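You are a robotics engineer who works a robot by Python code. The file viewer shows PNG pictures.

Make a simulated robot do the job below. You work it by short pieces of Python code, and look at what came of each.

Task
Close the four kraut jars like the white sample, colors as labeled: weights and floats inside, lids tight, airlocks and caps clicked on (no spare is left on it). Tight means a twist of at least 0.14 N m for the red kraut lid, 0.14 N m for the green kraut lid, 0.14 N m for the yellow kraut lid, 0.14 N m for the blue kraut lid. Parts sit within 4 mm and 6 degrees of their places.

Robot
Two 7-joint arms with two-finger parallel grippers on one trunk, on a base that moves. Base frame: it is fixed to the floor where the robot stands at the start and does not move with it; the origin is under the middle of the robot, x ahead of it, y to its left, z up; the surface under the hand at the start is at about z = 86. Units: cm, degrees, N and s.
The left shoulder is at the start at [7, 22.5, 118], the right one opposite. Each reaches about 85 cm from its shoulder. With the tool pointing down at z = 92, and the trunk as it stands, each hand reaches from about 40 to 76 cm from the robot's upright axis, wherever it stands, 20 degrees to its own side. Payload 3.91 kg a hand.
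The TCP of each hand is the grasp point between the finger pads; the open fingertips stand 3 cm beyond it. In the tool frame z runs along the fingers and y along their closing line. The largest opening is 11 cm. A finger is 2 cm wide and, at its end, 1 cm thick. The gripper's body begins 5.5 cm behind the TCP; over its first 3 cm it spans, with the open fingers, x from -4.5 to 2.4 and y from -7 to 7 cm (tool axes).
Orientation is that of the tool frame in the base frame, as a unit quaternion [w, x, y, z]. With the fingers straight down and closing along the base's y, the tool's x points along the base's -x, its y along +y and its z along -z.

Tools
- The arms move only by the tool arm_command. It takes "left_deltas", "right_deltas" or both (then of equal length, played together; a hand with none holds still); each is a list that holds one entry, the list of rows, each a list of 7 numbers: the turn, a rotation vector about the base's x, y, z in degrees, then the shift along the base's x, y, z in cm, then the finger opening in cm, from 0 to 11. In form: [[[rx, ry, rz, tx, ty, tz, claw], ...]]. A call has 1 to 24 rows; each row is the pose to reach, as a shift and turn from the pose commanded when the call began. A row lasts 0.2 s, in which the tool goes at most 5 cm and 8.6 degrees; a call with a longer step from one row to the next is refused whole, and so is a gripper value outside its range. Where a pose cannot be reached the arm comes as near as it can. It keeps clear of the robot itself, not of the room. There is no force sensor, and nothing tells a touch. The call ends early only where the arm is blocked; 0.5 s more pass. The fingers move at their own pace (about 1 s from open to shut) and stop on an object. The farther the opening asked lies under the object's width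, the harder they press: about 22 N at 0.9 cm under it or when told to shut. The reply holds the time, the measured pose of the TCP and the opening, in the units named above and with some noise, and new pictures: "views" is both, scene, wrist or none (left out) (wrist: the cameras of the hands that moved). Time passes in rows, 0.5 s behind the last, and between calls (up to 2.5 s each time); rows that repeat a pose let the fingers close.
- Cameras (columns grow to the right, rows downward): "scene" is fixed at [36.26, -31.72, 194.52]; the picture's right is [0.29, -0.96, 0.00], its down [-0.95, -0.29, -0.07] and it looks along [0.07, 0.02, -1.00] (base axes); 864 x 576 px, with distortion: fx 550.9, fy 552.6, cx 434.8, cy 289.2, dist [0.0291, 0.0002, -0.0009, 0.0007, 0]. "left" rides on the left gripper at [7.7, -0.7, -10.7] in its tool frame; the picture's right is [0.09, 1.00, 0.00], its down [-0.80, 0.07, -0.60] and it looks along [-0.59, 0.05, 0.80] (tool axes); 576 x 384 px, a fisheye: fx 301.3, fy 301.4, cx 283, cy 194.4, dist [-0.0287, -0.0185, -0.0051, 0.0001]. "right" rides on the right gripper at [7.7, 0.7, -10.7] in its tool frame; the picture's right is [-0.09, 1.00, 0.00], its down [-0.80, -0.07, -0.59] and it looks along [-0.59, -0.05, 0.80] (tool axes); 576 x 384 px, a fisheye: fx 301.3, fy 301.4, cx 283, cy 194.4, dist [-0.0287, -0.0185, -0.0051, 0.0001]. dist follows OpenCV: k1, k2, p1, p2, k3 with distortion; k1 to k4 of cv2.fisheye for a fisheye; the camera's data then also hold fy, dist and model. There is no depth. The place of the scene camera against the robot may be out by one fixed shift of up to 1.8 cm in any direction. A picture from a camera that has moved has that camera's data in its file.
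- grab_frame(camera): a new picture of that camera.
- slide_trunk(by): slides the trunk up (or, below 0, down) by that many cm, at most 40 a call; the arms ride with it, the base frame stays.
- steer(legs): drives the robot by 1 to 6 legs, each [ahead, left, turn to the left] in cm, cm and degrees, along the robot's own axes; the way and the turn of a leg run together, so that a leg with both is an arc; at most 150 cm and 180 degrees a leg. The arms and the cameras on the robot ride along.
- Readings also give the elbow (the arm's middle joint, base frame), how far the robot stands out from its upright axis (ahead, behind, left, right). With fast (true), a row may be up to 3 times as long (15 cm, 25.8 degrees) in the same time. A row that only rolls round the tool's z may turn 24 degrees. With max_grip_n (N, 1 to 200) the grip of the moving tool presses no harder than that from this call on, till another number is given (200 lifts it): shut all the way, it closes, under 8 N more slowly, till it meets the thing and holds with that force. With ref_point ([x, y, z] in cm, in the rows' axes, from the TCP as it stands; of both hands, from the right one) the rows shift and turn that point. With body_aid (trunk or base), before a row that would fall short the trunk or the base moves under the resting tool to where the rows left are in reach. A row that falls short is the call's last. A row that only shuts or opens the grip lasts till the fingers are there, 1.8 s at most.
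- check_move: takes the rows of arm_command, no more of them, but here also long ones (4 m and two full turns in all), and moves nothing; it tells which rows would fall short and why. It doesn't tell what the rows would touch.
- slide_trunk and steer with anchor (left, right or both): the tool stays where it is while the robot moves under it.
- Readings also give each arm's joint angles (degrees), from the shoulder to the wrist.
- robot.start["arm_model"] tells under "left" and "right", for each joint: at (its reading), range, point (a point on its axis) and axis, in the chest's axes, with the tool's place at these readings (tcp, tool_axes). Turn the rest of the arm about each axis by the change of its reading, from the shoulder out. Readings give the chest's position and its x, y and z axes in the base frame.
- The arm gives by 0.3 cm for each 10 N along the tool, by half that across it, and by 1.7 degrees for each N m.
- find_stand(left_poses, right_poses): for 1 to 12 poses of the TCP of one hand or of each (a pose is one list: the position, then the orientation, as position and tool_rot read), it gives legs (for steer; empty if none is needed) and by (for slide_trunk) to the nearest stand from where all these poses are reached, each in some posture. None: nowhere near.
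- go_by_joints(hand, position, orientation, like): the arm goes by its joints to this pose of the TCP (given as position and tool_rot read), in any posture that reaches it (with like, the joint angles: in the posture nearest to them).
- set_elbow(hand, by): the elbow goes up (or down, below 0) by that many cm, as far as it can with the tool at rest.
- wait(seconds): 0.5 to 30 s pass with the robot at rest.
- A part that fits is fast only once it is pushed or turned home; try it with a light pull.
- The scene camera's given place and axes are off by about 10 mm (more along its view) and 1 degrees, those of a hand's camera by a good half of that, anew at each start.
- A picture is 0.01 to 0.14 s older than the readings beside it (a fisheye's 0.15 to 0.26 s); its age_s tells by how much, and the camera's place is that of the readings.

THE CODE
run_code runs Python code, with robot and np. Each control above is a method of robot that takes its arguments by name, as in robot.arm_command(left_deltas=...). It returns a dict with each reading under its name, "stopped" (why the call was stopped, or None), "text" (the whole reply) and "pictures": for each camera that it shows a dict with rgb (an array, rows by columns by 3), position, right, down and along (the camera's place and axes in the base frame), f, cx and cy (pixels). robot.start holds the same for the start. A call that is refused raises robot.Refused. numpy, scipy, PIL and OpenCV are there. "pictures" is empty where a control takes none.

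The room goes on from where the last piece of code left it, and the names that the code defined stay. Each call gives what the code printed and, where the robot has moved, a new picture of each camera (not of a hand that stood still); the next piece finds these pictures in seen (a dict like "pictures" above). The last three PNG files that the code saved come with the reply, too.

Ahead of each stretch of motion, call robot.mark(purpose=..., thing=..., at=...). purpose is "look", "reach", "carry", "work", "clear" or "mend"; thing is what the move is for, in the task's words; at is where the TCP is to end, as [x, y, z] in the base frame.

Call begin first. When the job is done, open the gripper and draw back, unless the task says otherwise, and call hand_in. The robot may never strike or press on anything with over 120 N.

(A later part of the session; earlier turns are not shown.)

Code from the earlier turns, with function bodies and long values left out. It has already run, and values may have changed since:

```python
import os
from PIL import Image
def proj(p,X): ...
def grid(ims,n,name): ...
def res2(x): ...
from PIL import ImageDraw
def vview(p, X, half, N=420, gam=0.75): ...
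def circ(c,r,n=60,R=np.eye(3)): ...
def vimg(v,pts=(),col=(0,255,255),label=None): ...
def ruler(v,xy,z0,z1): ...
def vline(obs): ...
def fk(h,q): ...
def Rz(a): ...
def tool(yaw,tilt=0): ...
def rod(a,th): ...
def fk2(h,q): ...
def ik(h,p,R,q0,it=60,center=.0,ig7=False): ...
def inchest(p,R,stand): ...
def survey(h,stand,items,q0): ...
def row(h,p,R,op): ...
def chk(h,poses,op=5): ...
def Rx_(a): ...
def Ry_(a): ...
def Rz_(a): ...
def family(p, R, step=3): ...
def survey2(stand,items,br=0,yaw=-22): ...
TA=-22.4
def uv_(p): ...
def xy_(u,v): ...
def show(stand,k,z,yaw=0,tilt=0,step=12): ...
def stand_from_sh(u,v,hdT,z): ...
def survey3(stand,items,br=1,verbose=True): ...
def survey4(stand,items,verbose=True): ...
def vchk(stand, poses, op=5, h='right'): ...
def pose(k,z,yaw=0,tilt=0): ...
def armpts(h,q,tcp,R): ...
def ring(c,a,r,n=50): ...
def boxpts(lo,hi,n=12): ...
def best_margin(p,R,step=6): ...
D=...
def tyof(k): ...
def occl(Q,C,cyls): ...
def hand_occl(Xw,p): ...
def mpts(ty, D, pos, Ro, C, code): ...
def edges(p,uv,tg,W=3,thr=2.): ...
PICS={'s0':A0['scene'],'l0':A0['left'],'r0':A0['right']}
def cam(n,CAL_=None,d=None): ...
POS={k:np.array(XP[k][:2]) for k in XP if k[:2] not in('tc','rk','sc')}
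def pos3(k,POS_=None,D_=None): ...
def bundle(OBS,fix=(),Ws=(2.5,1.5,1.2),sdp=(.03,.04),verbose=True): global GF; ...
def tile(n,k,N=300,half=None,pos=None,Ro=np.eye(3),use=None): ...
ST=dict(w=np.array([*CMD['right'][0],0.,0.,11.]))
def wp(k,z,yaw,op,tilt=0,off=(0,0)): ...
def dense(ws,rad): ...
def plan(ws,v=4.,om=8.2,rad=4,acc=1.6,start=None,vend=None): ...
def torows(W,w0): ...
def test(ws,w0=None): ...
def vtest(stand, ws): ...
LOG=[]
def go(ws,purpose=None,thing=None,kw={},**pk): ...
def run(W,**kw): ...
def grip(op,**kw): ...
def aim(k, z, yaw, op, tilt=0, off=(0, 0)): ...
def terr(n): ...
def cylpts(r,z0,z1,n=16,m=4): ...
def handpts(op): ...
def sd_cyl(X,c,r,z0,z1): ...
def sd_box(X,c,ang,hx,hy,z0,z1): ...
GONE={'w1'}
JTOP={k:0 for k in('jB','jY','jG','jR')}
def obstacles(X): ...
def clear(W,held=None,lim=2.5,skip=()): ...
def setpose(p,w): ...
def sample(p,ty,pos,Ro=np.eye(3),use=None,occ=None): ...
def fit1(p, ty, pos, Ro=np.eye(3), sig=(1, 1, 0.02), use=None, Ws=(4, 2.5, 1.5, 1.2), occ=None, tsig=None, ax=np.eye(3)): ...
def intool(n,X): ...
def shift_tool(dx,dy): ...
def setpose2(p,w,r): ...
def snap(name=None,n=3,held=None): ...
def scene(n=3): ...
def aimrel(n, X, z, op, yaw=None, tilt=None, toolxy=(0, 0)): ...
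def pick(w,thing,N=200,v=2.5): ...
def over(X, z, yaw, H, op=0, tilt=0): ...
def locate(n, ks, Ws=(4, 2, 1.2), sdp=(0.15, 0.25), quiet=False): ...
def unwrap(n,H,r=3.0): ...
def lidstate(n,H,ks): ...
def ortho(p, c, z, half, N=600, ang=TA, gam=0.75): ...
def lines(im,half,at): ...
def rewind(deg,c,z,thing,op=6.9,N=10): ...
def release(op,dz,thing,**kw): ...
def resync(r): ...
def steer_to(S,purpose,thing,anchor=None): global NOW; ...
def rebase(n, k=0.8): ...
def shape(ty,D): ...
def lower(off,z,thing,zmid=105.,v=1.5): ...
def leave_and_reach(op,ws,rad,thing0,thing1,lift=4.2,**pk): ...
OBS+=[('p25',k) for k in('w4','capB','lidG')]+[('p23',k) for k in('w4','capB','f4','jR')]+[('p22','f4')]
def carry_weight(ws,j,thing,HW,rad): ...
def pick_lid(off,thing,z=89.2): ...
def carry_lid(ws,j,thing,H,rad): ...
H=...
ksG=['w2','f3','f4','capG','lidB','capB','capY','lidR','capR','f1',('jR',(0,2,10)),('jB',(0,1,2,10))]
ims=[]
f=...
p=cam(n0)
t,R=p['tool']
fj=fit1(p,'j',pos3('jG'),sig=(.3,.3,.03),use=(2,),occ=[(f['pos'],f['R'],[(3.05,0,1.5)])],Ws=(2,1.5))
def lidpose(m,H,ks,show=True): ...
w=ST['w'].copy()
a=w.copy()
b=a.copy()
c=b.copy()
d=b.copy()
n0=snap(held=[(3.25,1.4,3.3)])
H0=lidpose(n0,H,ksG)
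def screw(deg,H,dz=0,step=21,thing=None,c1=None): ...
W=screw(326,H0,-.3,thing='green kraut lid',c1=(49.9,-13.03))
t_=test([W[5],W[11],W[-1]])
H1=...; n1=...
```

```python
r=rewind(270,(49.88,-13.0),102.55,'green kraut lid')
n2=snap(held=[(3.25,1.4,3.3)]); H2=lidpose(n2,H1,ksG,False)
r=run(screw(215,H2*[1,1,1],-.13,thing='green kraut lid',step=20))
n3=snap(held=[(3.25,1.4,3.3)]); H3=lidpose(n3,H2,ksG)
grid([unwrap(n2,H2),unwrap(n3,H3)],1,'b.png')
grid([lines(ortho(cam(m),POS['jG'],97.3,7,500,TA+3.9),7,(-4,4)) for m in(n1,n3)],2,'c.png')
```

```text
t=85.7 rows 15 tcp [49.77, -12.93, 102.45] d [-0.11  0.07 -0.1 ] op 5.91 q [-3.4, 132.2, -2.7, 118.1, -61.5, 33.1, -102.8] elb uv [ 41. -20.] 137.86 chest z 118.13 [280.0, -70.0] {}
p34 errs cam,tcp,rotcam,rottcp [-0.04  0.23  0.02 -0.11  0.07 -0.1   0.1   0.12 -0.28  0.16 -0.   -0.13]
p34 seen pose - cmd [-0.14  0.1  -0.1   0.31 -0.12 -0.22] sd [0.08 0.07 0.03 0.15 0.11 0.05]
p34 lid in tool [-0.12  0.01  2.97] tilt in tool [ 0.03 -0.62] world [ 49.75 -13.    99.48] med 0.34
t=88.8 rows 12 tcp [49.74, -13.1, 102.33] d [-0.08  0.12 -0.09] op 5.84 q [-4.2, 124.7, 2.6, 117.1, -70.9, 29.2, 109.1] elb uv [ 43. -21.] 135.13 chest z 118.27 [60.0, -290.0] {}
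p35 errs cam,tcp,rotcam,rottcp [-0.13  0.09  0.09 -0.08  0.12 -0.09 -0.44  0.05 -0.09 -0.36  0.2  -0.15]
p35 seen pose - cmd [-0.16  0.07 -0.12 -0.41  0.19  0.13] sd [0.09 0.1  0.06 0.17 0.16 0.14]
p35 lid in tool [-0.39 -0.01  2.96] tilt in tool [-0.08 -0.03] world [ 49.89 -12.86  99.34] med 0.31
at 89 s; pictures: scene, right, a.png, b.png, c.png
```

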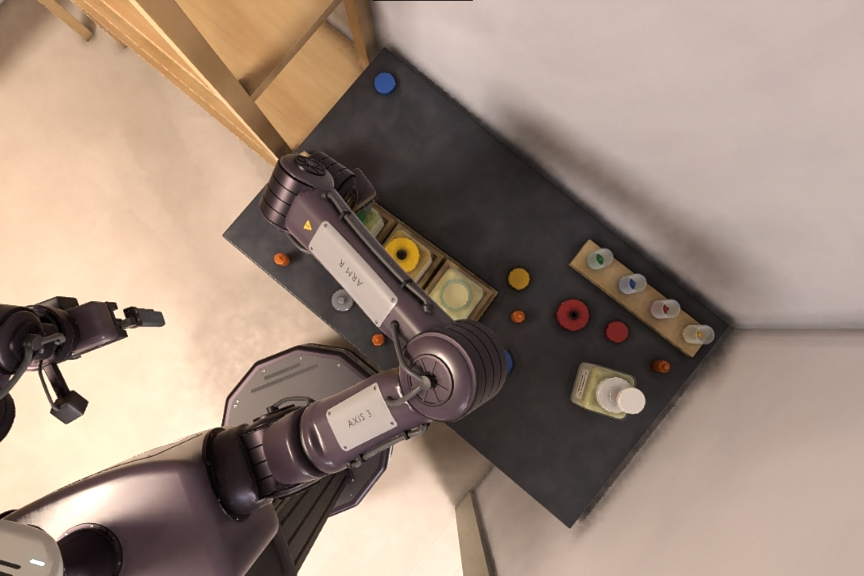

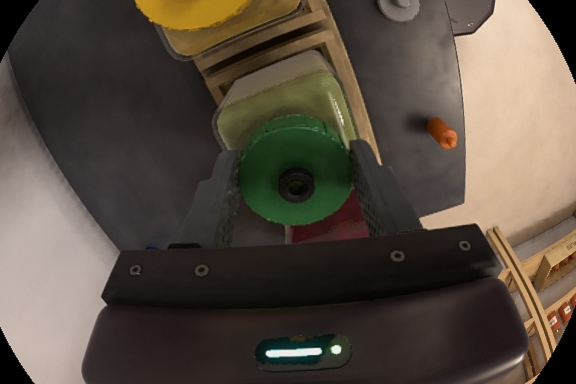

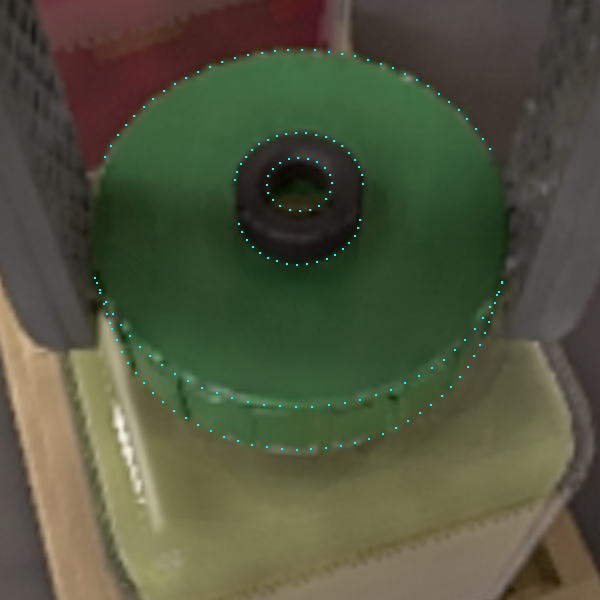

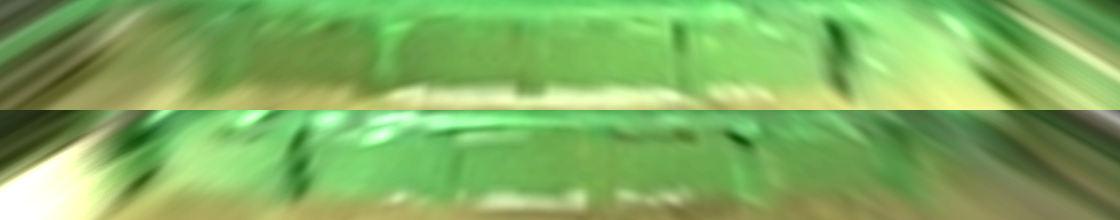

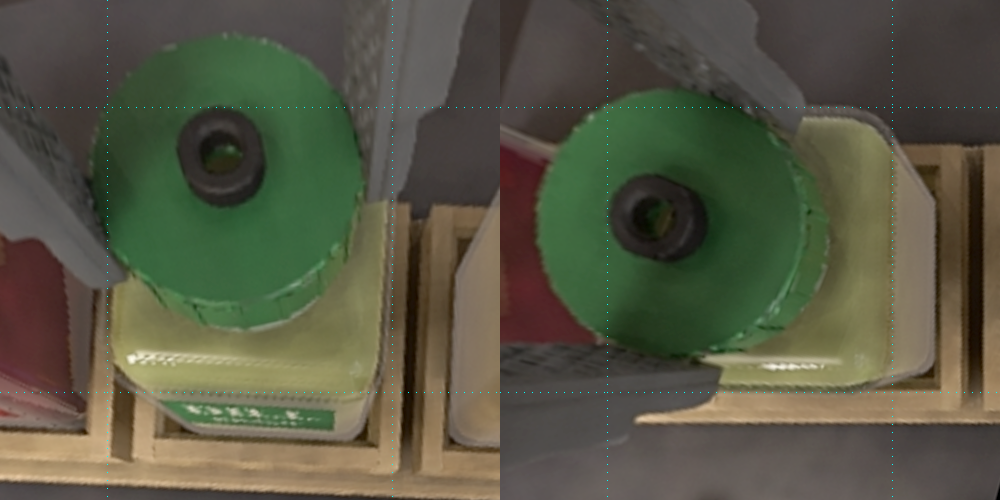

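```python
s3=scene(); print(sorted(os.listdir('pics'))[-10:])
cc=(POS['jY']+POS['jG'])/2
grid([lines(ortho(cam(m),cc,90,26,750,TA+3.9),26,(-6,6,-23,23)) for m in('s1',s3,n1,n3)],2,'a.png')
```

```text
['258_right.json', '258_right.png', '258_scene.json', '258_scene.png', '259_scene.json', '259_scene.png', '260_scene.json', '260_scene.png', '261_scene.json', '261_scene.png']
at 89 s; pictures: a.png
```

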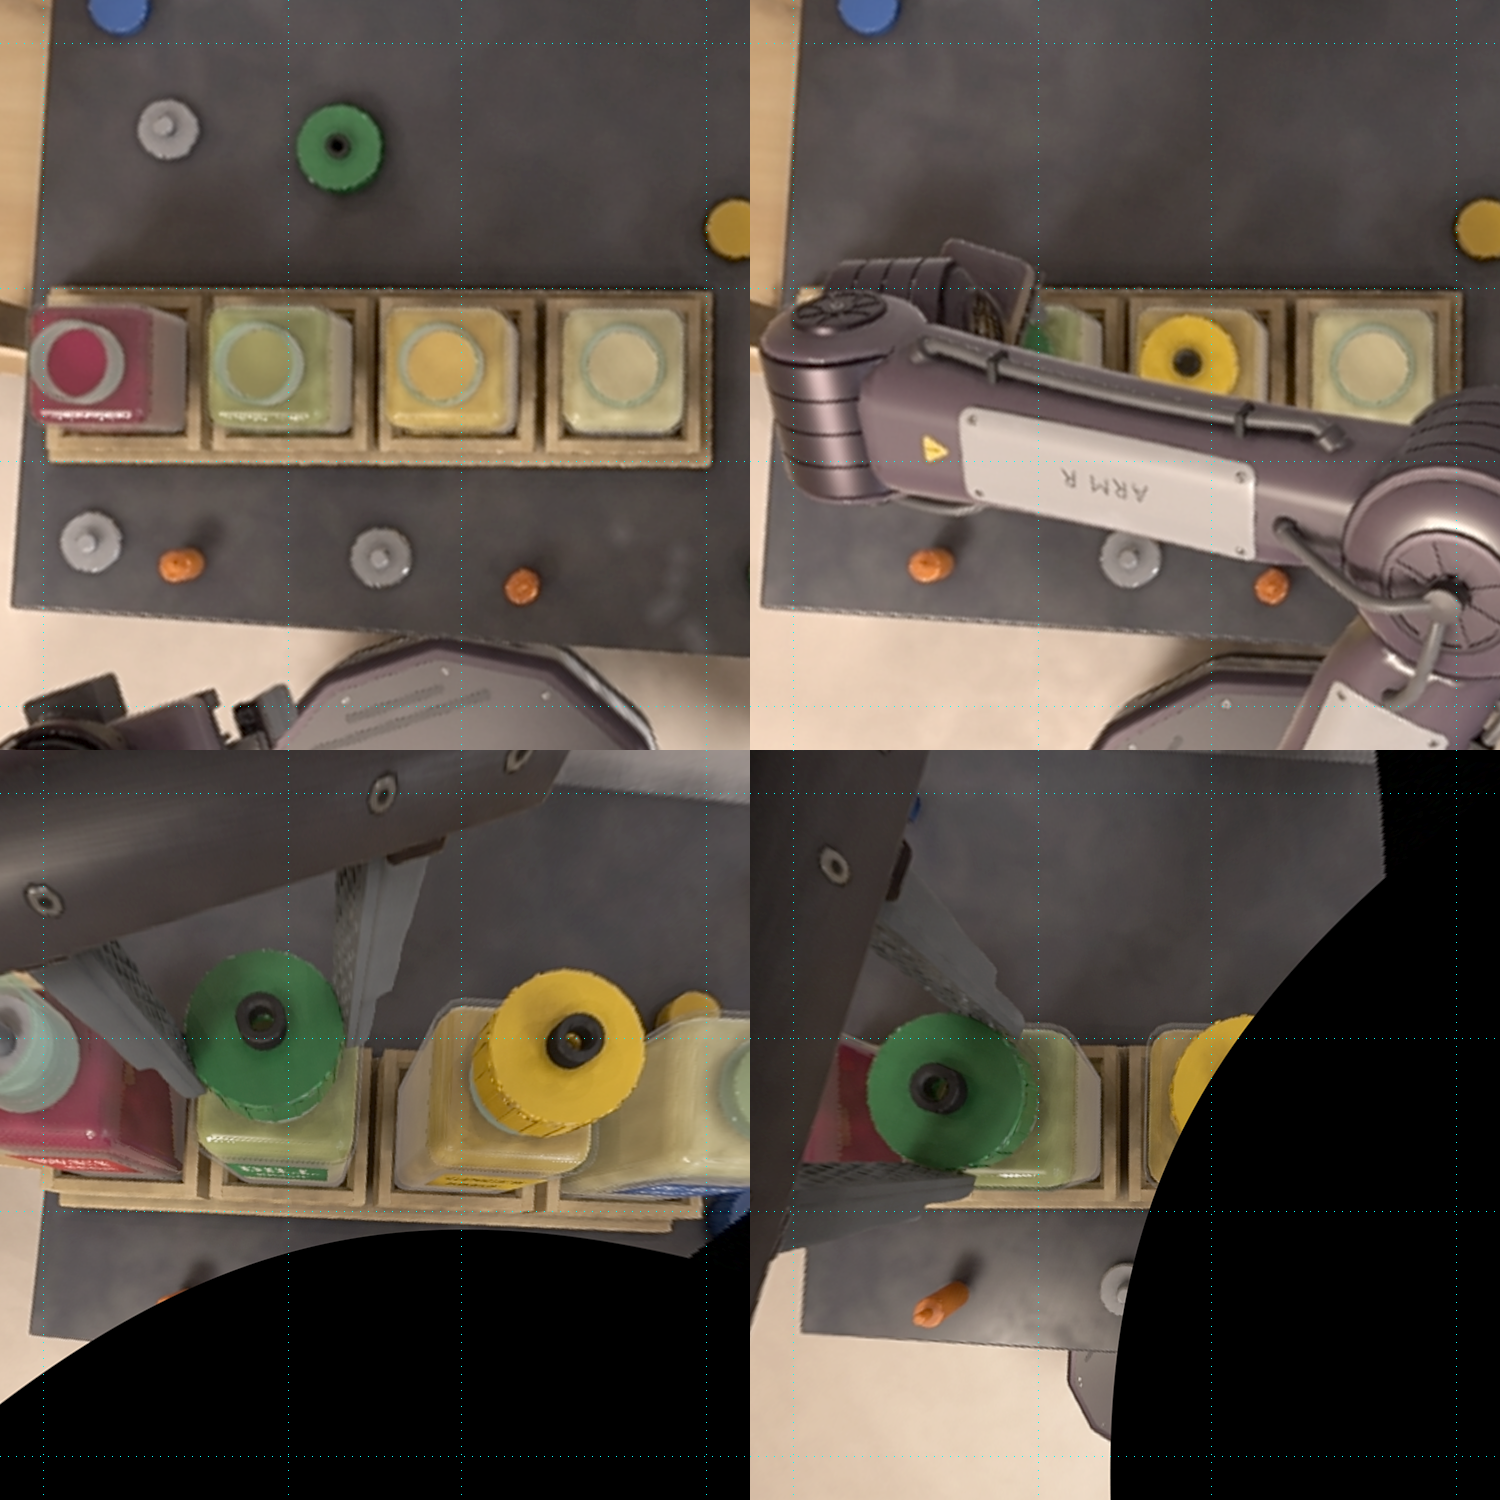

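```python
CA=TA+3.5
def cratepts():
    Q=[boxpts([-6,-23.2,z],[6,23.2,z],80) for z in(87.5,)]; Q=np.vstack(Q)@Rz(CA).T+[cc[0]-.05,cc[1]-.1,0]
    T=boxpts([33.2,-60.6,86],[82.7,27,86],150)@Rz(TA).T
    return np.vstack([Q,T])
def full(n,pts,s=2.4):
    p=cam(n); im=Image.fromarray((255*(p['rgb']/255.)**.75).astype(np.uint8)).resize((int(p['rgb'].shape[1]*s),int(p['rgb'].shape[0]*s)),Image.BICUBIC); d=ImageDraw.Draw(im)
    for u,v in (proj(p,pts)+.5)*s: d.rectangle((u-.5,v-.5,u+.5,v+.5),fill=(0,255,255))
    return im.crop((0,0,im.width,int(270*s)))
Q=np.vstack([cratepts(),circ(pos3('jR'),2.58),circ(pos3('jB'),2.58),circ([*POS['jY'],100.88],2.96)])
grid([full(n1,Q),full('p18',Q)],1,'a.png'); grid([full('p30',Q),full('p26',Q)],1,'b.png')
print([PICS[m]['age_s'] for m in('p14','p18',n1,n3,'p30')])
```

```text
[0.167, 0.188, 0.182, 0.17, 0.178]
at 89 s; pictures: a.png, b.png
```

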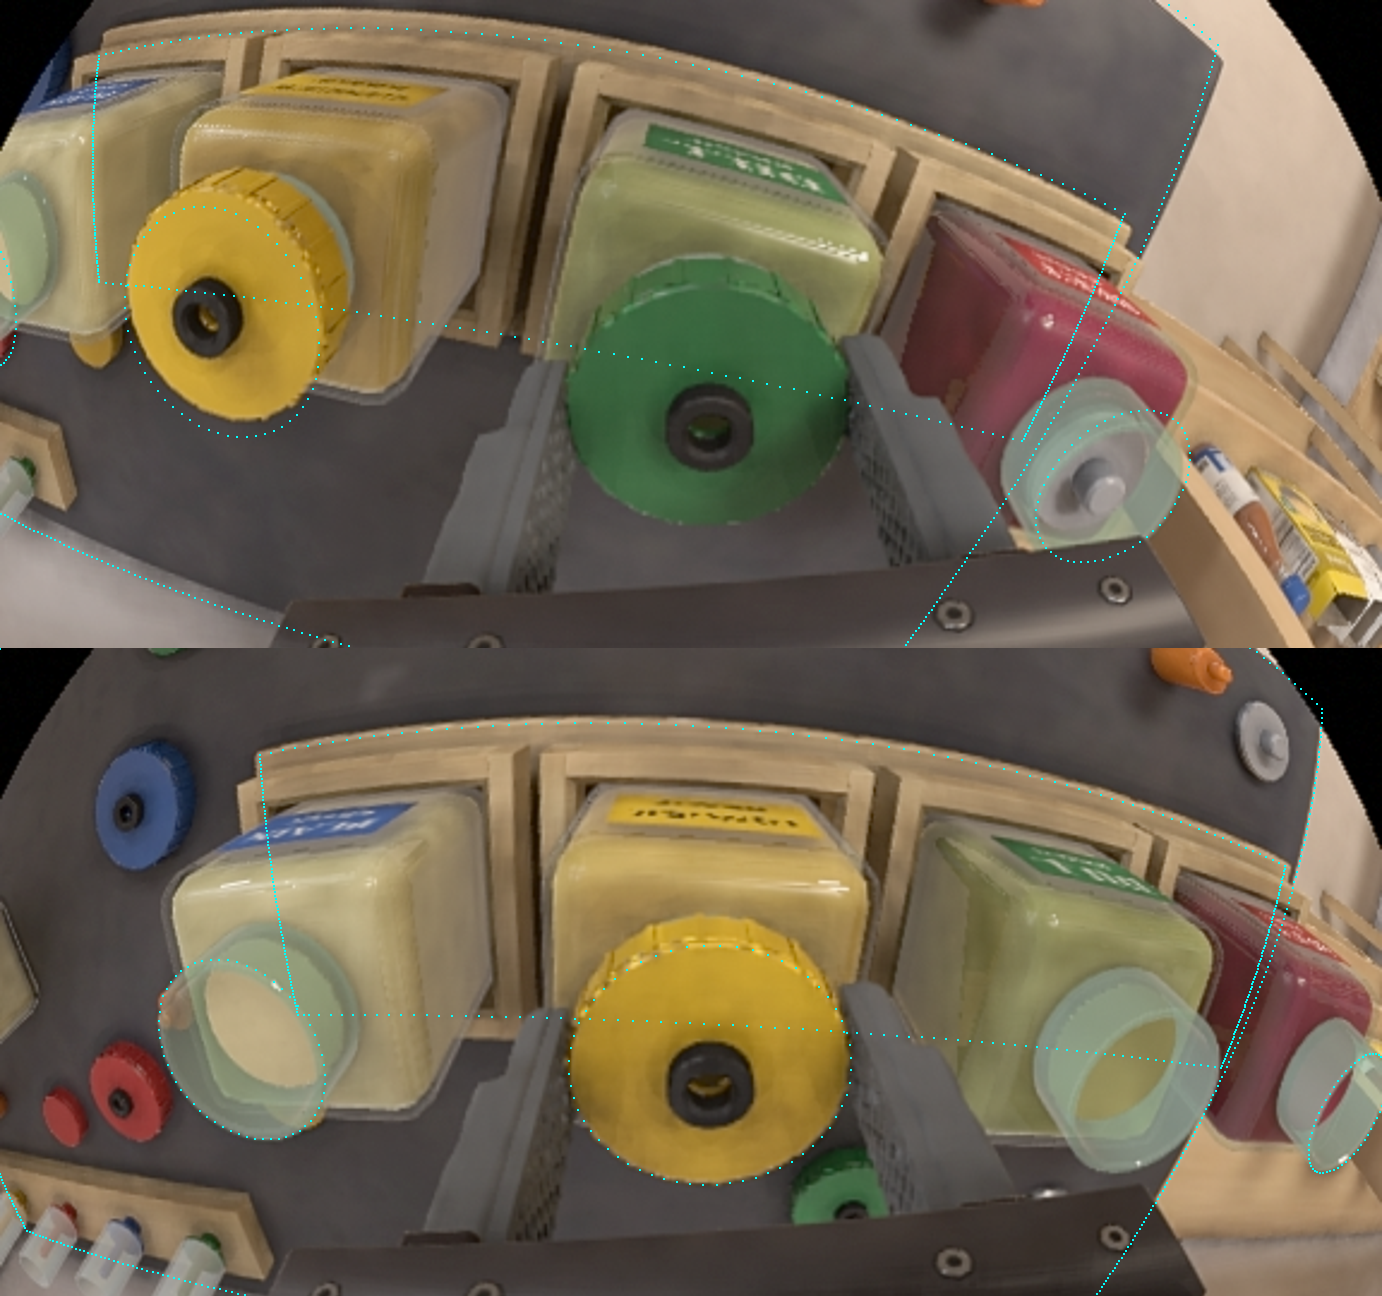

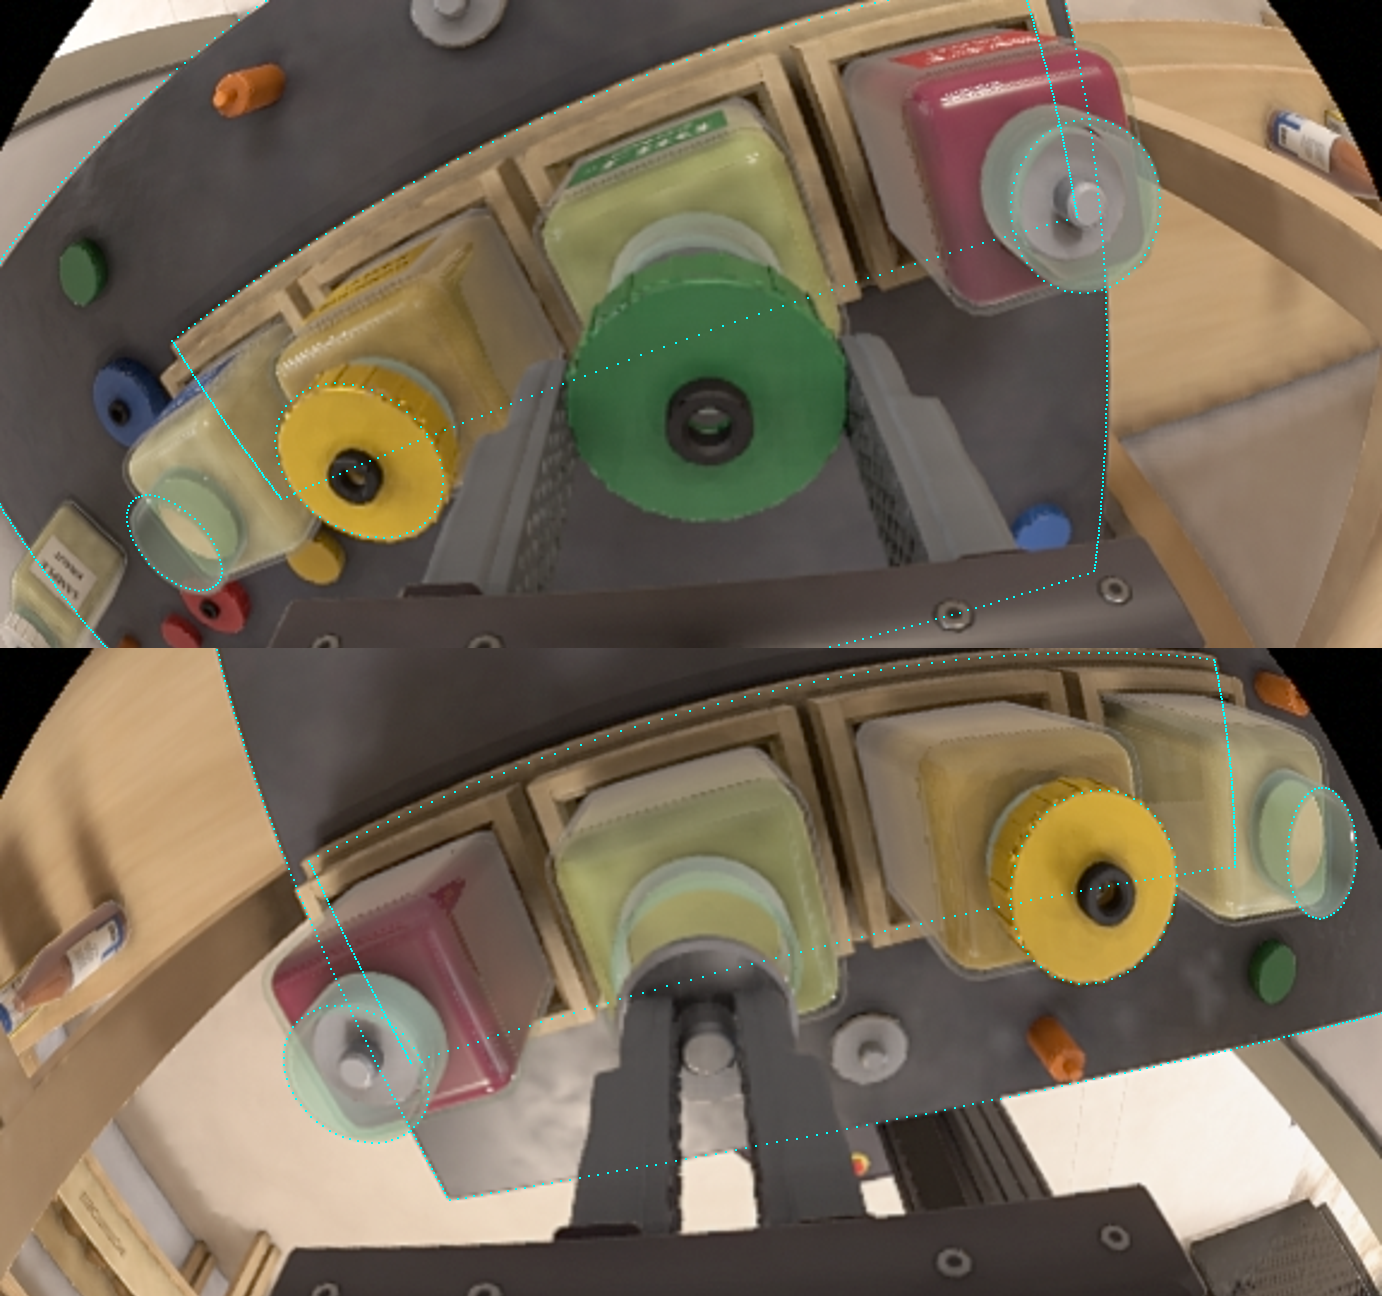

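```python
r=run(screw(47,H3*[.85,1,1],0,thing='green kraut lid',step=11))
n4=snap(held=[(3.25,1.4,3.3)]); H4=lidpose(n4,H3,ksG)
grid([unwrap(n2,H2),unwrap(n3,H3),unwrap(n4,H4)],1,'b.png')
grid([lines(ortho(cam(m),POS['jG'],97.3,7,500,TA+3.9),7,(-4,4)) for m in('p30',n3,n4)],3,'c.png')
```

```text
t=90.5 rows 6 tcp [49.64, -12.96, 102.29] d [-0.05  0.03 -0.13] op 5.88 q [-3.7, 124.2, 3.1, 117.3, -71.4, 29.2, 155.8] elb uv [ 44. -21.] 134.76 chest z 118.2 [10.0, -330.0] {}
p37 errs cam,tcp,rotcam,rottcp [-0.2   0.11  0.13 -0.05  0.03 -0.13  0.01 -0.    0.42  0.11  0.01  0.45]
p37 seen pose - cmd [-0.06  0.08 -0.    0.02  0.32  0.44] sd [0.04 0.03 0.03 0.1  0.06 0.03]
p37 lid in tool [-0.29  0.02  3.16] tilt in tool [-2.05 -1.37] world [ 49.9  -12.85  99.26] med 0.32
at 90 s; pictures: scene, right, a.png, b.png, c.png
```

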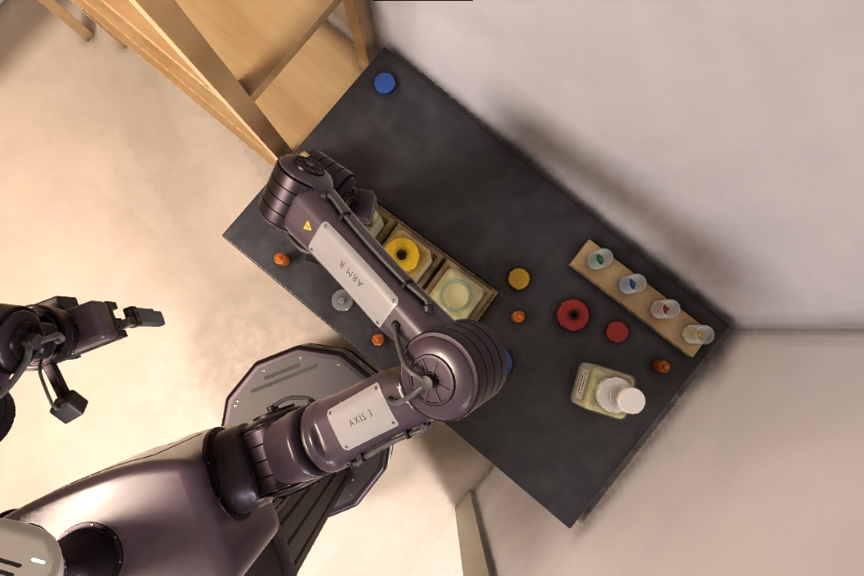

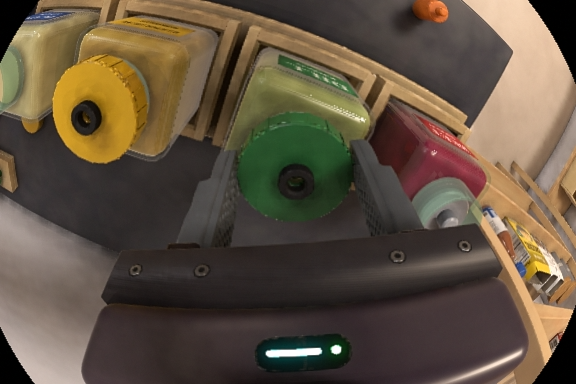

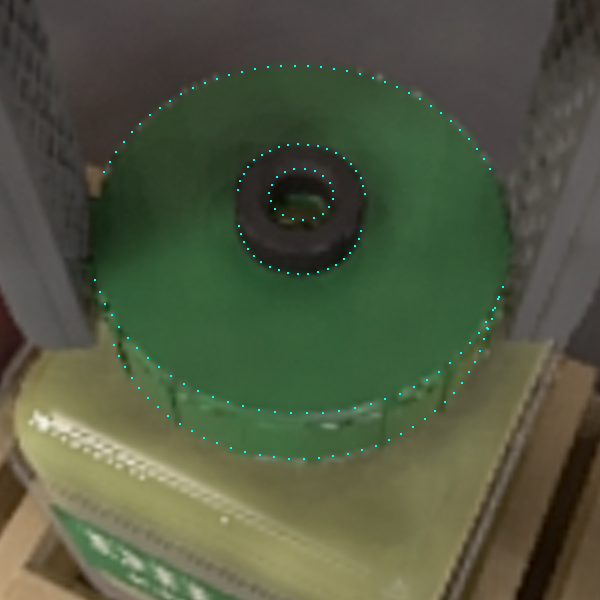

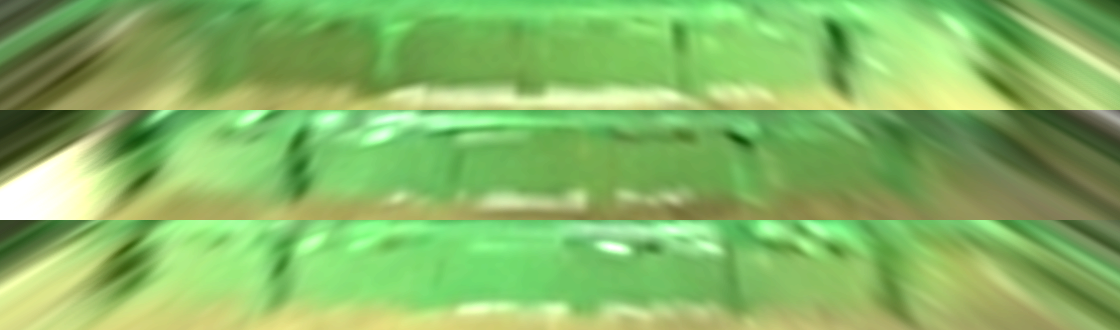

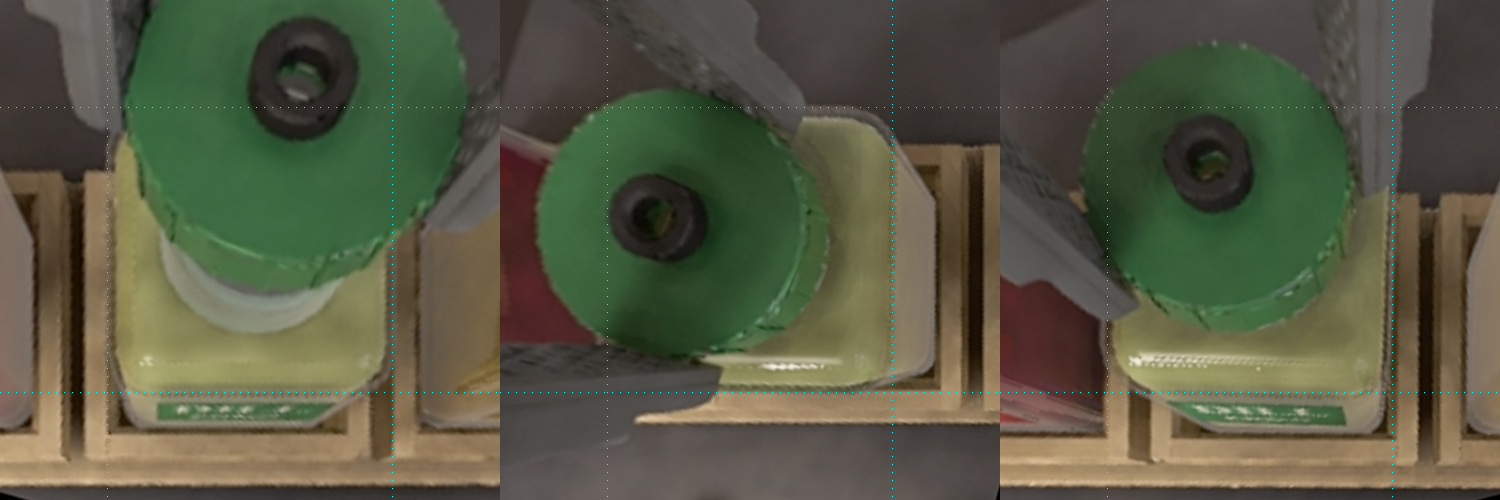

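```python
JTOP['jG']=1; POS['jG']=np.array([49.89,-12.87])
def postpts(c1,c2,c3=None): return np.vstack([np.linspace([*c,60],[*c,125],200) for c in (c1,c2)])
Q=postpts((59.86,8.26),(62.84,6.99))
def fullc(n,pts,box,s=3):
    p=cam(n); im=Image.fromarray((255*(p['rgb']/255.)**.75).astype(np.uint8)).crop(box); im=im.resize((im.width*s,im.height*s),Image.BICUBIC); d=ImageDraw.Draw(im)
    for u,v in (proj(p,pts)+.5-box[:2])*s: d.rectangle((u-.5,v-.5,u+.5,v+.5),fill=(0,255,255))
    return im
grid([fullc('p21',Q,(0,90,240,330)),fullc('p30',Q,(400,0,640,240)),fullc('p26',Q,(0,60,240,300)),fullc('p37',Q,(400,120,640,360))],2,'a.png')
```

```text
at 90 s; pictures: a.png
```

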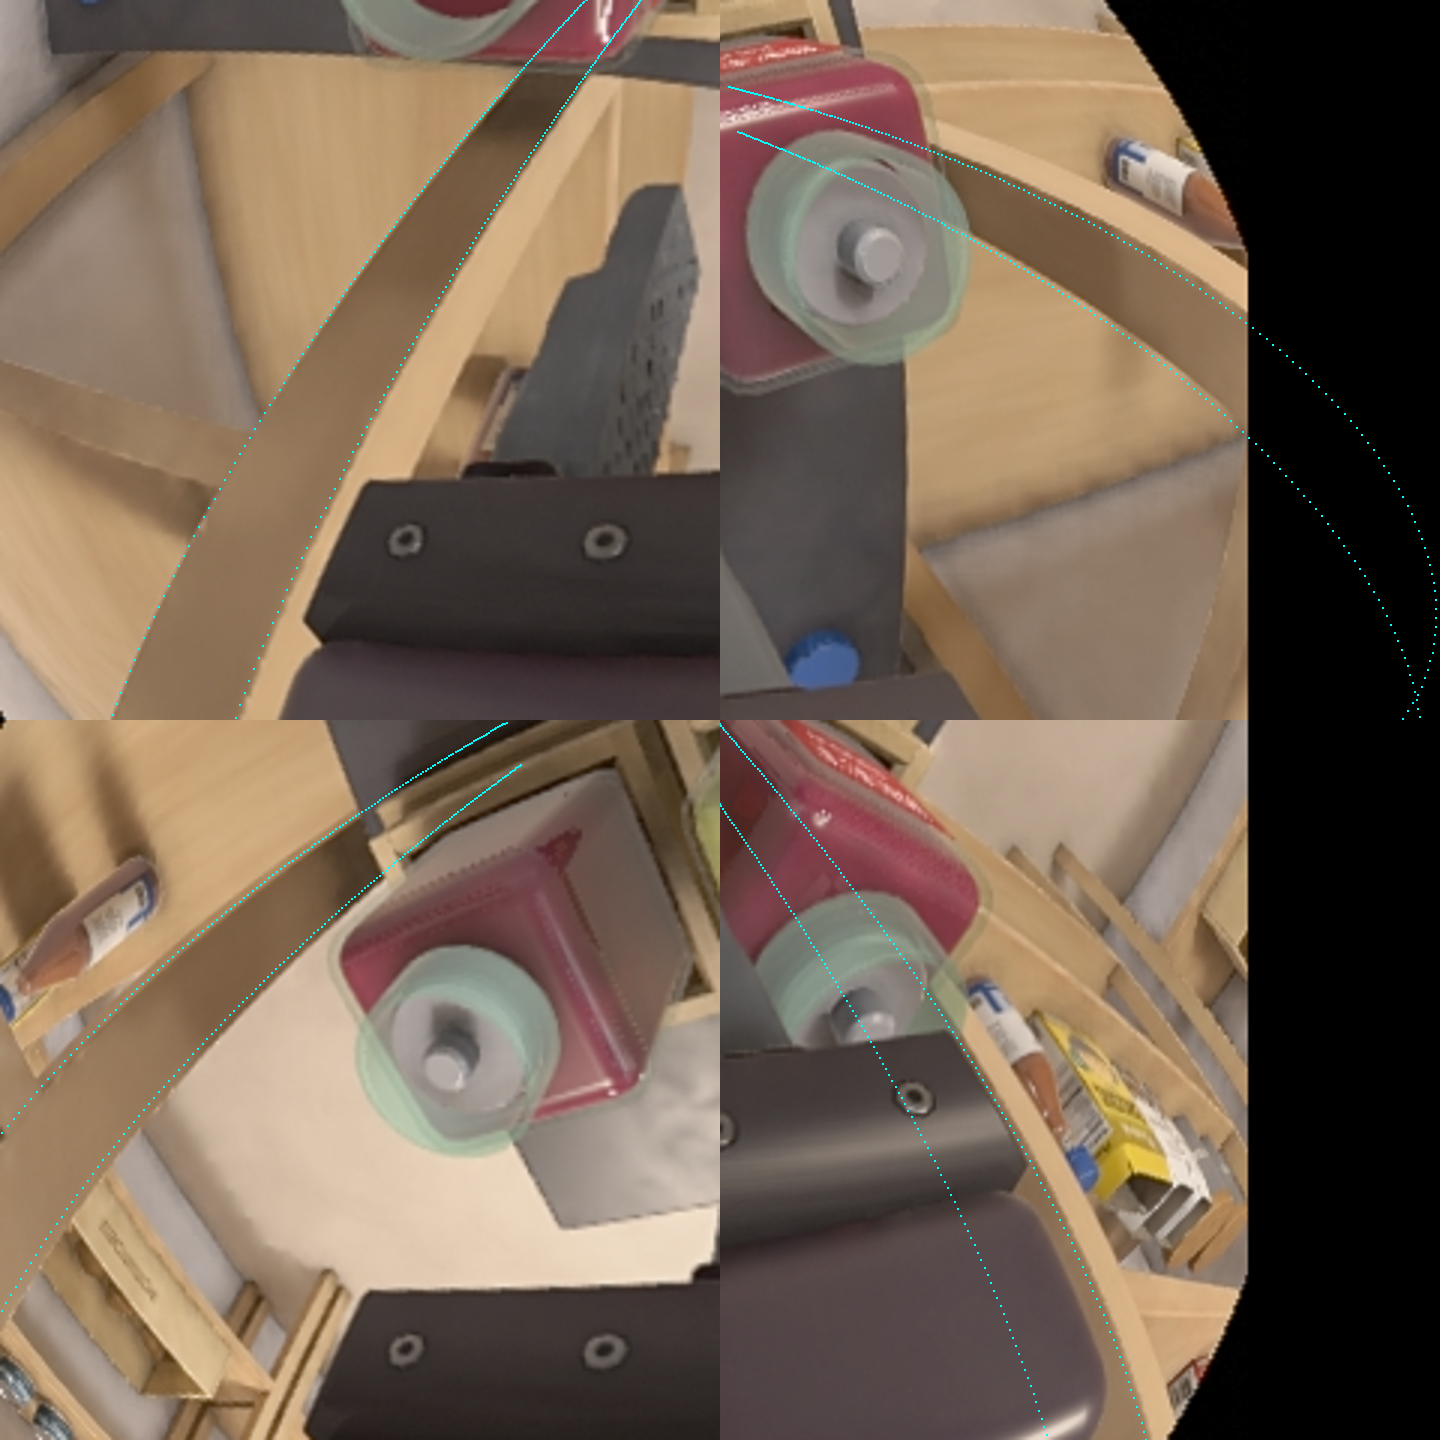

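```python
for W,r in LOG:
    x,y,h=r['robot x, y, heading']; c=r['chest position']; pr=Rz(-h)@(np.array(r['right_position'])-[c[0],c[1],0]); w=W[-1]
    H=np.vstack(list(handpts(r['right_opening']).values()))@(Rz(-h)@tool(w[3])).T
    print(r['clock'],'cam az rel',round((w[3]+180-h+180)%360-180),'op',r['right_opening'],'ahead beyond tcp %.1f model %.1f'%(r['stands out'][0]-pr[0],H[:,0].max()),' right beyond tcp %.1f model %.1f'%(r['stands out'][3]+pr[1],-H[:,1].min()))
```

```text
3.5 cam az rel 138 op 3.23 ahead beyond tcp 17.6 model 5.1  right beyond tcp 6.2 model 5.3
5.6 cam az rel 138 op 1.28 ahead beyond tcp 17.7 model 5.1  right beyond tcp 6.0 model 5.3
10.4 cam az rel -90 op 1.28 ahead beyond tcp 5.9 model 5.0  right beyond tcp 24.0 model 10.5
11.9 cam az rel -90 op 1.28 ahead beyond tcp 5.7 model 5.0  right beyond tcp 25.3 model 10.5
12.9 cam az rel -90 op 1.88 ahead beyond tcp 5.8 model 5.0  right beyond tcp 25.4 model 10.5
16.8 cam az rel 5 op 7.31 ahead beyond tcp 13.0 model 10.4  right beyond tcp 5.9 model 5.3
19.6 cam az rel 5 op 5.86 ahead beyond tcp 12.9 model 10.4  right beyond tcp 5.9 model 5.2
23.9 cam az rel 128 op 5.85 ahead beyond tcp 6.0 model 5.4  right beyond tcp 23.3 model 5.1
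25.3 cam az rel 128 op 5.9 ahead beyond tcp 5.9 model 5.4  right beyond tcp 24.6 model 5.1
28.7 cam az rel -112 op 5.82 ahead beyond tcp 6.2 model 5.5  right beyond tcp 26.1 model 10.1
30.2 cam az rel 164 op 5.82 ahead beyond tcp 5.3 model 5.0  right beyond tcp 26.5 model 5.5
34.5 cam az rel 4 op 5.88 ahead beyond tcp 10.3 model 10.5  right beyond tcp 25.4 model 5.2
36.3 cam az rel -96 op 5.89 ahead beyond tcp 5.9 model 5.2  right beyond tcp 26.1 model 10.6
38.1 cam az rel 169 op 5.89 ahead beyond tcp 5.0 model 4.9  right beyond tcp 26.7 model 5.4
41.4 cam az rel -86 op 5.82 ahead beyond tcp 5.9 model 5.2  right beyond tcp 25.0 model 10.5
42.9 cam az rel -136 op 5.89 ahead beyond tcp 5.8 model 5.2  right beyond tcp 25.9 model 7.9
45.3 cam az rel -136 op 6.94 ahead beyond tcp 5.8 model 5.2  right beyond tcp 25.4 model 7.9
50.3 cam az rel -136 op 1.26 ahead beyond tcp 5.6 model 5.2  right beyond tcp 26.9 model 7.9
52.8 cam az rel -131 op 1.26 ahead beyond tcp 6.0 model 5.4  right beyond tcp 16.0 model 8.5
54.4 cam az rel -131 op 1.26 ahead beyond tcp 6.0 model 5.4  right beyond tcp 17.0 model 8.5
55.1 cam az rel -131 op 1.86 ahead beyond tcp 6.0 model 5.4  right beyond tcp 17.0 model 8.5
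58.2 cam az rel -109 op 2.99 ahead beyond tcp 6.3 model 5.5  right beyond tcp 10.2 model 10.2
60.3 cam az rel -109 op 1.27 ahead beyond tcp 6.3 model 5.5  right beyond tcp 10.1 model 10.2
63.1 cam az rel -69 op 1.26 ahead beyond tcp 6.1 model 5.5  right beyond tcp 13.2 model 10.2
64.6 cam az rel -69 op 1.26 ahead beyond tcp 6.1 model 5.5  right beyond tcp 14.9 model 10.2
65.6 cam az rel -69 op 1.85 ahead beyond tcp 6.2 model 5.5  right beyond tcp 14.9 model 10.2
69.0 cam az rel 13 op 7.36 ahead beyond tcp 10.4 model 10.4  right beyond tcp 6.2 model 5.4
71.3 cam az rel 13 op 5.89 ahead beyond tcp 10.4 model 10.4  right beyond tcp 6.3 model 5.4
74.8 cam az rel 106 op 5.88 ahead beyond tcp 6.0 model 5.5  right beyond tcp 11.3 model 5.0
76.1 cam az rel 106 op 5.9 ahead beyond tcp 6.1 model 5.5  right beyond tcp 12.4 model 5.0
77.3 cam az rel 106 op 5.91 ahead beyond tcp 6.2 model 5.5  right beyond tcp 12.3 model 5.0
81.0 cam az rel 140 op 5.91 ahead beyond tcp 5.7 model 5.1  right beyond tcp 14.7 model 5.4
85.7 cam az rel 50 op 5.91 ahead beyond tcp 8.3 model 7.8  right beyond tcp 12.5 model 5.1
88.8 cam az rel -165 op 5.84 ahead beyond tcp 5.2 model 5.0  right beyond tcp 14.8 model 5.5
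90.5 cam az rel 148 op 5.88 ahead beyond tcp 5.2 model 5.1  right beyond tcp 15.1 model 5.5
at 90 s; pictures: none, as the robot has not moved
```

```python
_hp=handpts
def handpts(op):
    H=_hp(op); H['body']=np.vstack([H['body'],boxpts([-2.4,-5.7,-12],[2.4,5.7,-5.5],6)]); return H
ok=leave_and_reach(7.2,[np.array([50,-50,106,125,0,7.4]),wp('lidR',95.5,157,7.4)],[9],'green kraut lid','red kraut lid',lift=4.3)
if ok:
    n=snap(); f=fit1(n,'lid',pos3('lidR'),sig=(1,1,.1)); off=intool(n,f['pos']); print('lid in tool',off,f['med'])
    grid([vimg(vview(cam(n),f['pos']+[0,0,1],4,500),[f['X']])],1,'a.png')
```

```text
rows 22 clearances {'finger-jG': (-0.2, 0.0), 'finger-jY': (1.8, 7.7)}
every row is in reach
t=91.2 rows 1 tcp [49.53, -12.9, 102.42] d [-0.16  0.09  0.  ] op 7.17 q [-3.6, 124.1, 2.9, 117.3, -71.6, 29.2, 156.2] elb uv [ 44. -21.] 134.65 chest z 118.2 [10.0, -330.0] {}
t=96.6 rows 22 tcp [46.43, -57.45, 95.3] d [ 0.07  0.14 -0.2 ] op 7.4 q [25.4, 131.7, -83.8, 84.7, -41.5, 41.2, -53.1] elb uv [ 37. -30.] 134.67 chest z 118.21 [250.0, -190.0] {}
p38 errs cam,tcp,rotcam,rottcp [ 0.05  0.27  0.08  0.07  0.14 -0.2   0.15  0.08 -0.5   0.16  0.2  -0.43]
lid in tool [0.02 0.06 9.57] 0.33027125822563796
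at 97 s; pictures: scene, right, a.png
```

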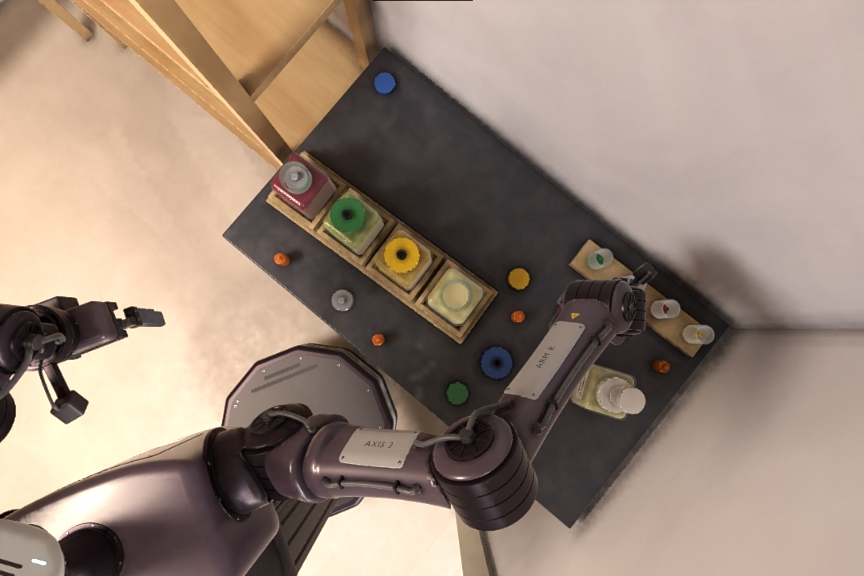

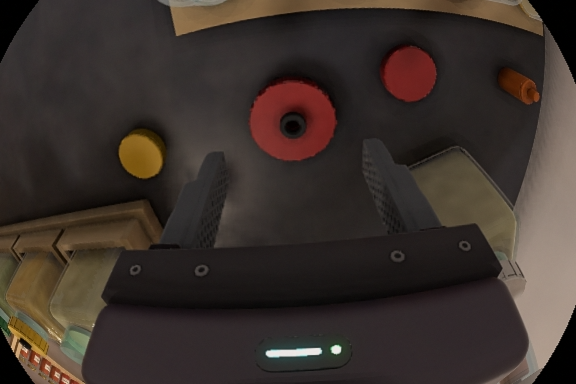

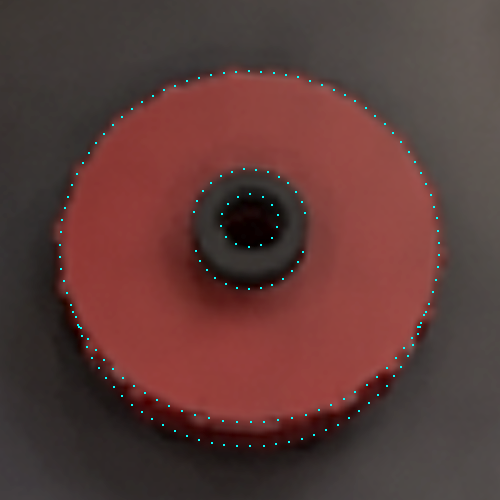

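```python
OBS+=[('p38',k) for k in('lidR','capR','capY','f2')]+[('p28','lidG')]
H=pick_lid(off,'red kraut lid',89.25)
if 5.6<ST['op']<6.1:
    GONE.add('lidR'); tj=POS['jR']-[0,.08]
    ws=[wp('lidR',99,165,0),np.array([55,-38,107,225,0,0]),np.array([55,-12,107.3,312,0,0]),over(tj,107,330,H),over(tj,104.2,330,H)]
    n,H,off=carry_lid(ws,'jR','red kraut lid',H,[5,10,4,2])
```

```text
t=99.1 rows 6 tcp [46.2, -57.47, 89.12] d [-0.15  0.18 -0.13] op 5.83 q [28.8, 124.8, -89.9, 83.1, -36.5, 35.8, -51.5] elb uv [ 39. -31.] 131.45 chest z 118.21 [250.0, -190.0] {}
p39 errs cam,tcp,rotcam,rottcp [ 0.05  0.25  0.12 -0.15  0.18 -0.13  0.26  0.03  0.05  0.14  0.09  0.16]
lid in tool [0.01 0.   3.26] 0.32686517077552096
rows 26 clearances {'finger-table': (0.2, 0.0), 'held-table': (0.0, 0.0), 'finger-jR': (0.7, 26.0), 'held-jR': (0.6, 26.0)}
every row is in reach
t=102.3 rows 13 tcp [54.97, -32.72, 106.92] d [-0.01  0.2  -0.12] op 5.83 q [12.3, 136.2, -34.0, 98.6, -66.0, 42.0, -114.6] elb uv [ 38. -25.] 139.0 chest z 118.18 [290.0, -60.0] {}
t=105.4 rows 13 tcp [53.57, -2.06, 104.26] d [-0.01  0.06  0.06] op 5.83 q [-28.6, 138.8, 23.5, 101.3, -65.0, 37.3, -158.5] elb uv [ 43. -10.] 137.45 chest z 118.13 [330.0, -20.0] {}
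p40 errs cam,tcp,rotcam,rottcp [-0.16  0.29  0.19 -0.01  0.06  0.06  0.14  0.03 -0.05  0.14  0.08 -0.13]
lid [ 0.02 -0.    3.24] jar [-0.08 -0.    3.8 ] 24 0.06736223385789887 offset [-0.11 -0.    0.56] predicted jar [-0.08 -0.02  3.8 ]
at 105 s; pictures: scene, right, a.png
```

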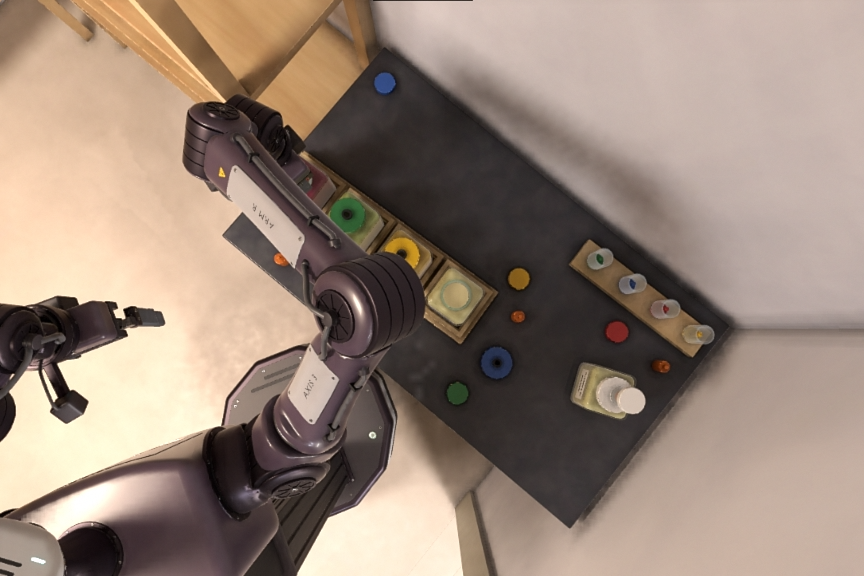

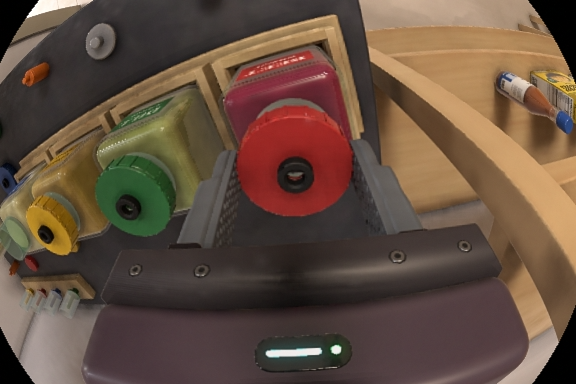

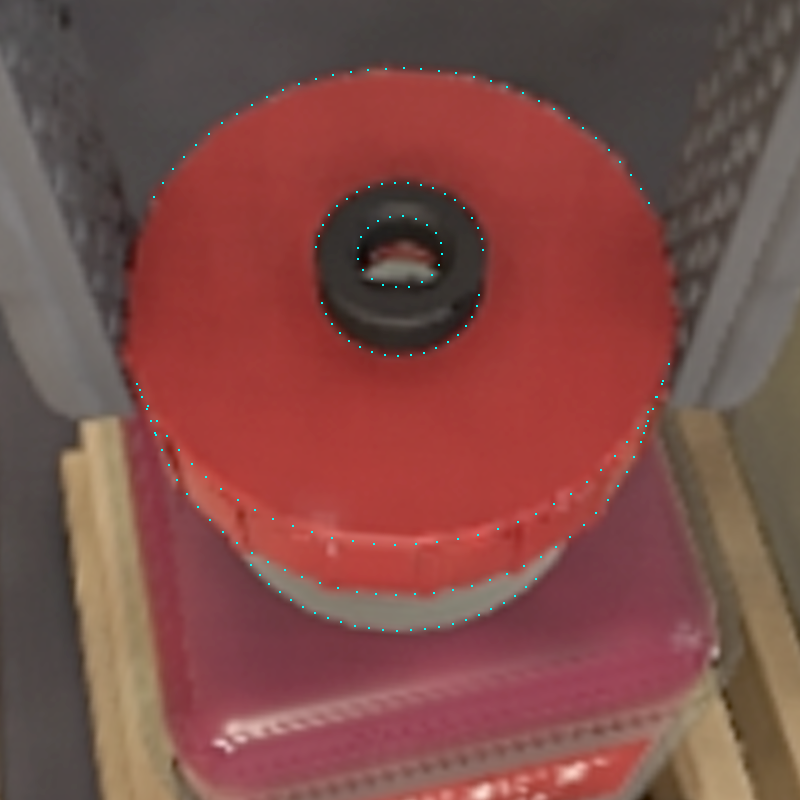

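```python
for m,j,H_ in(('p12','jY',[-.21,0,3.07]),('p32','jG',[0,0,3.04]),('p31','jG',[0,0,3.04]),(n,'jR',H)):
    p=cam(m); t,R=p['tool']; f=fit1(p,'lid',t+R@H_,sig=(.5,.5,.1),occ=())
    fj=fit1(p,'j',np.r_[f['pos'][:2],D['zj']],sig=(.3,.3,.01),use=(2,),occ=[(f['pos'],np.eye(3),[(3.05,0,1.5)])],Ws=(2.5,1.5,1.2)); print(m,intool(m,f['pos']),intool(m,fj['pos'])-intool(m,f['pos']),fj['n'],fj['med'])
```

```text
p12 [-0.2  -0.01  3.05] [ 0.02  0.01 -0.6 ] 21 0.07843627208373713
p32 [-0.01  0.    3.05] [ 0.05  0.   -0.58] 21 0.10591854978648732
p31 [ 0.13 -0.03  2.97] [-0.14 -0.03 -0.28] 15 0.07306893506056901
p40 [0.03 0.   3.22] [-0.11 -0.01  0.57] 26 0.07055511862641524
at 105 s; pictures: none, as the robot has not moved
```

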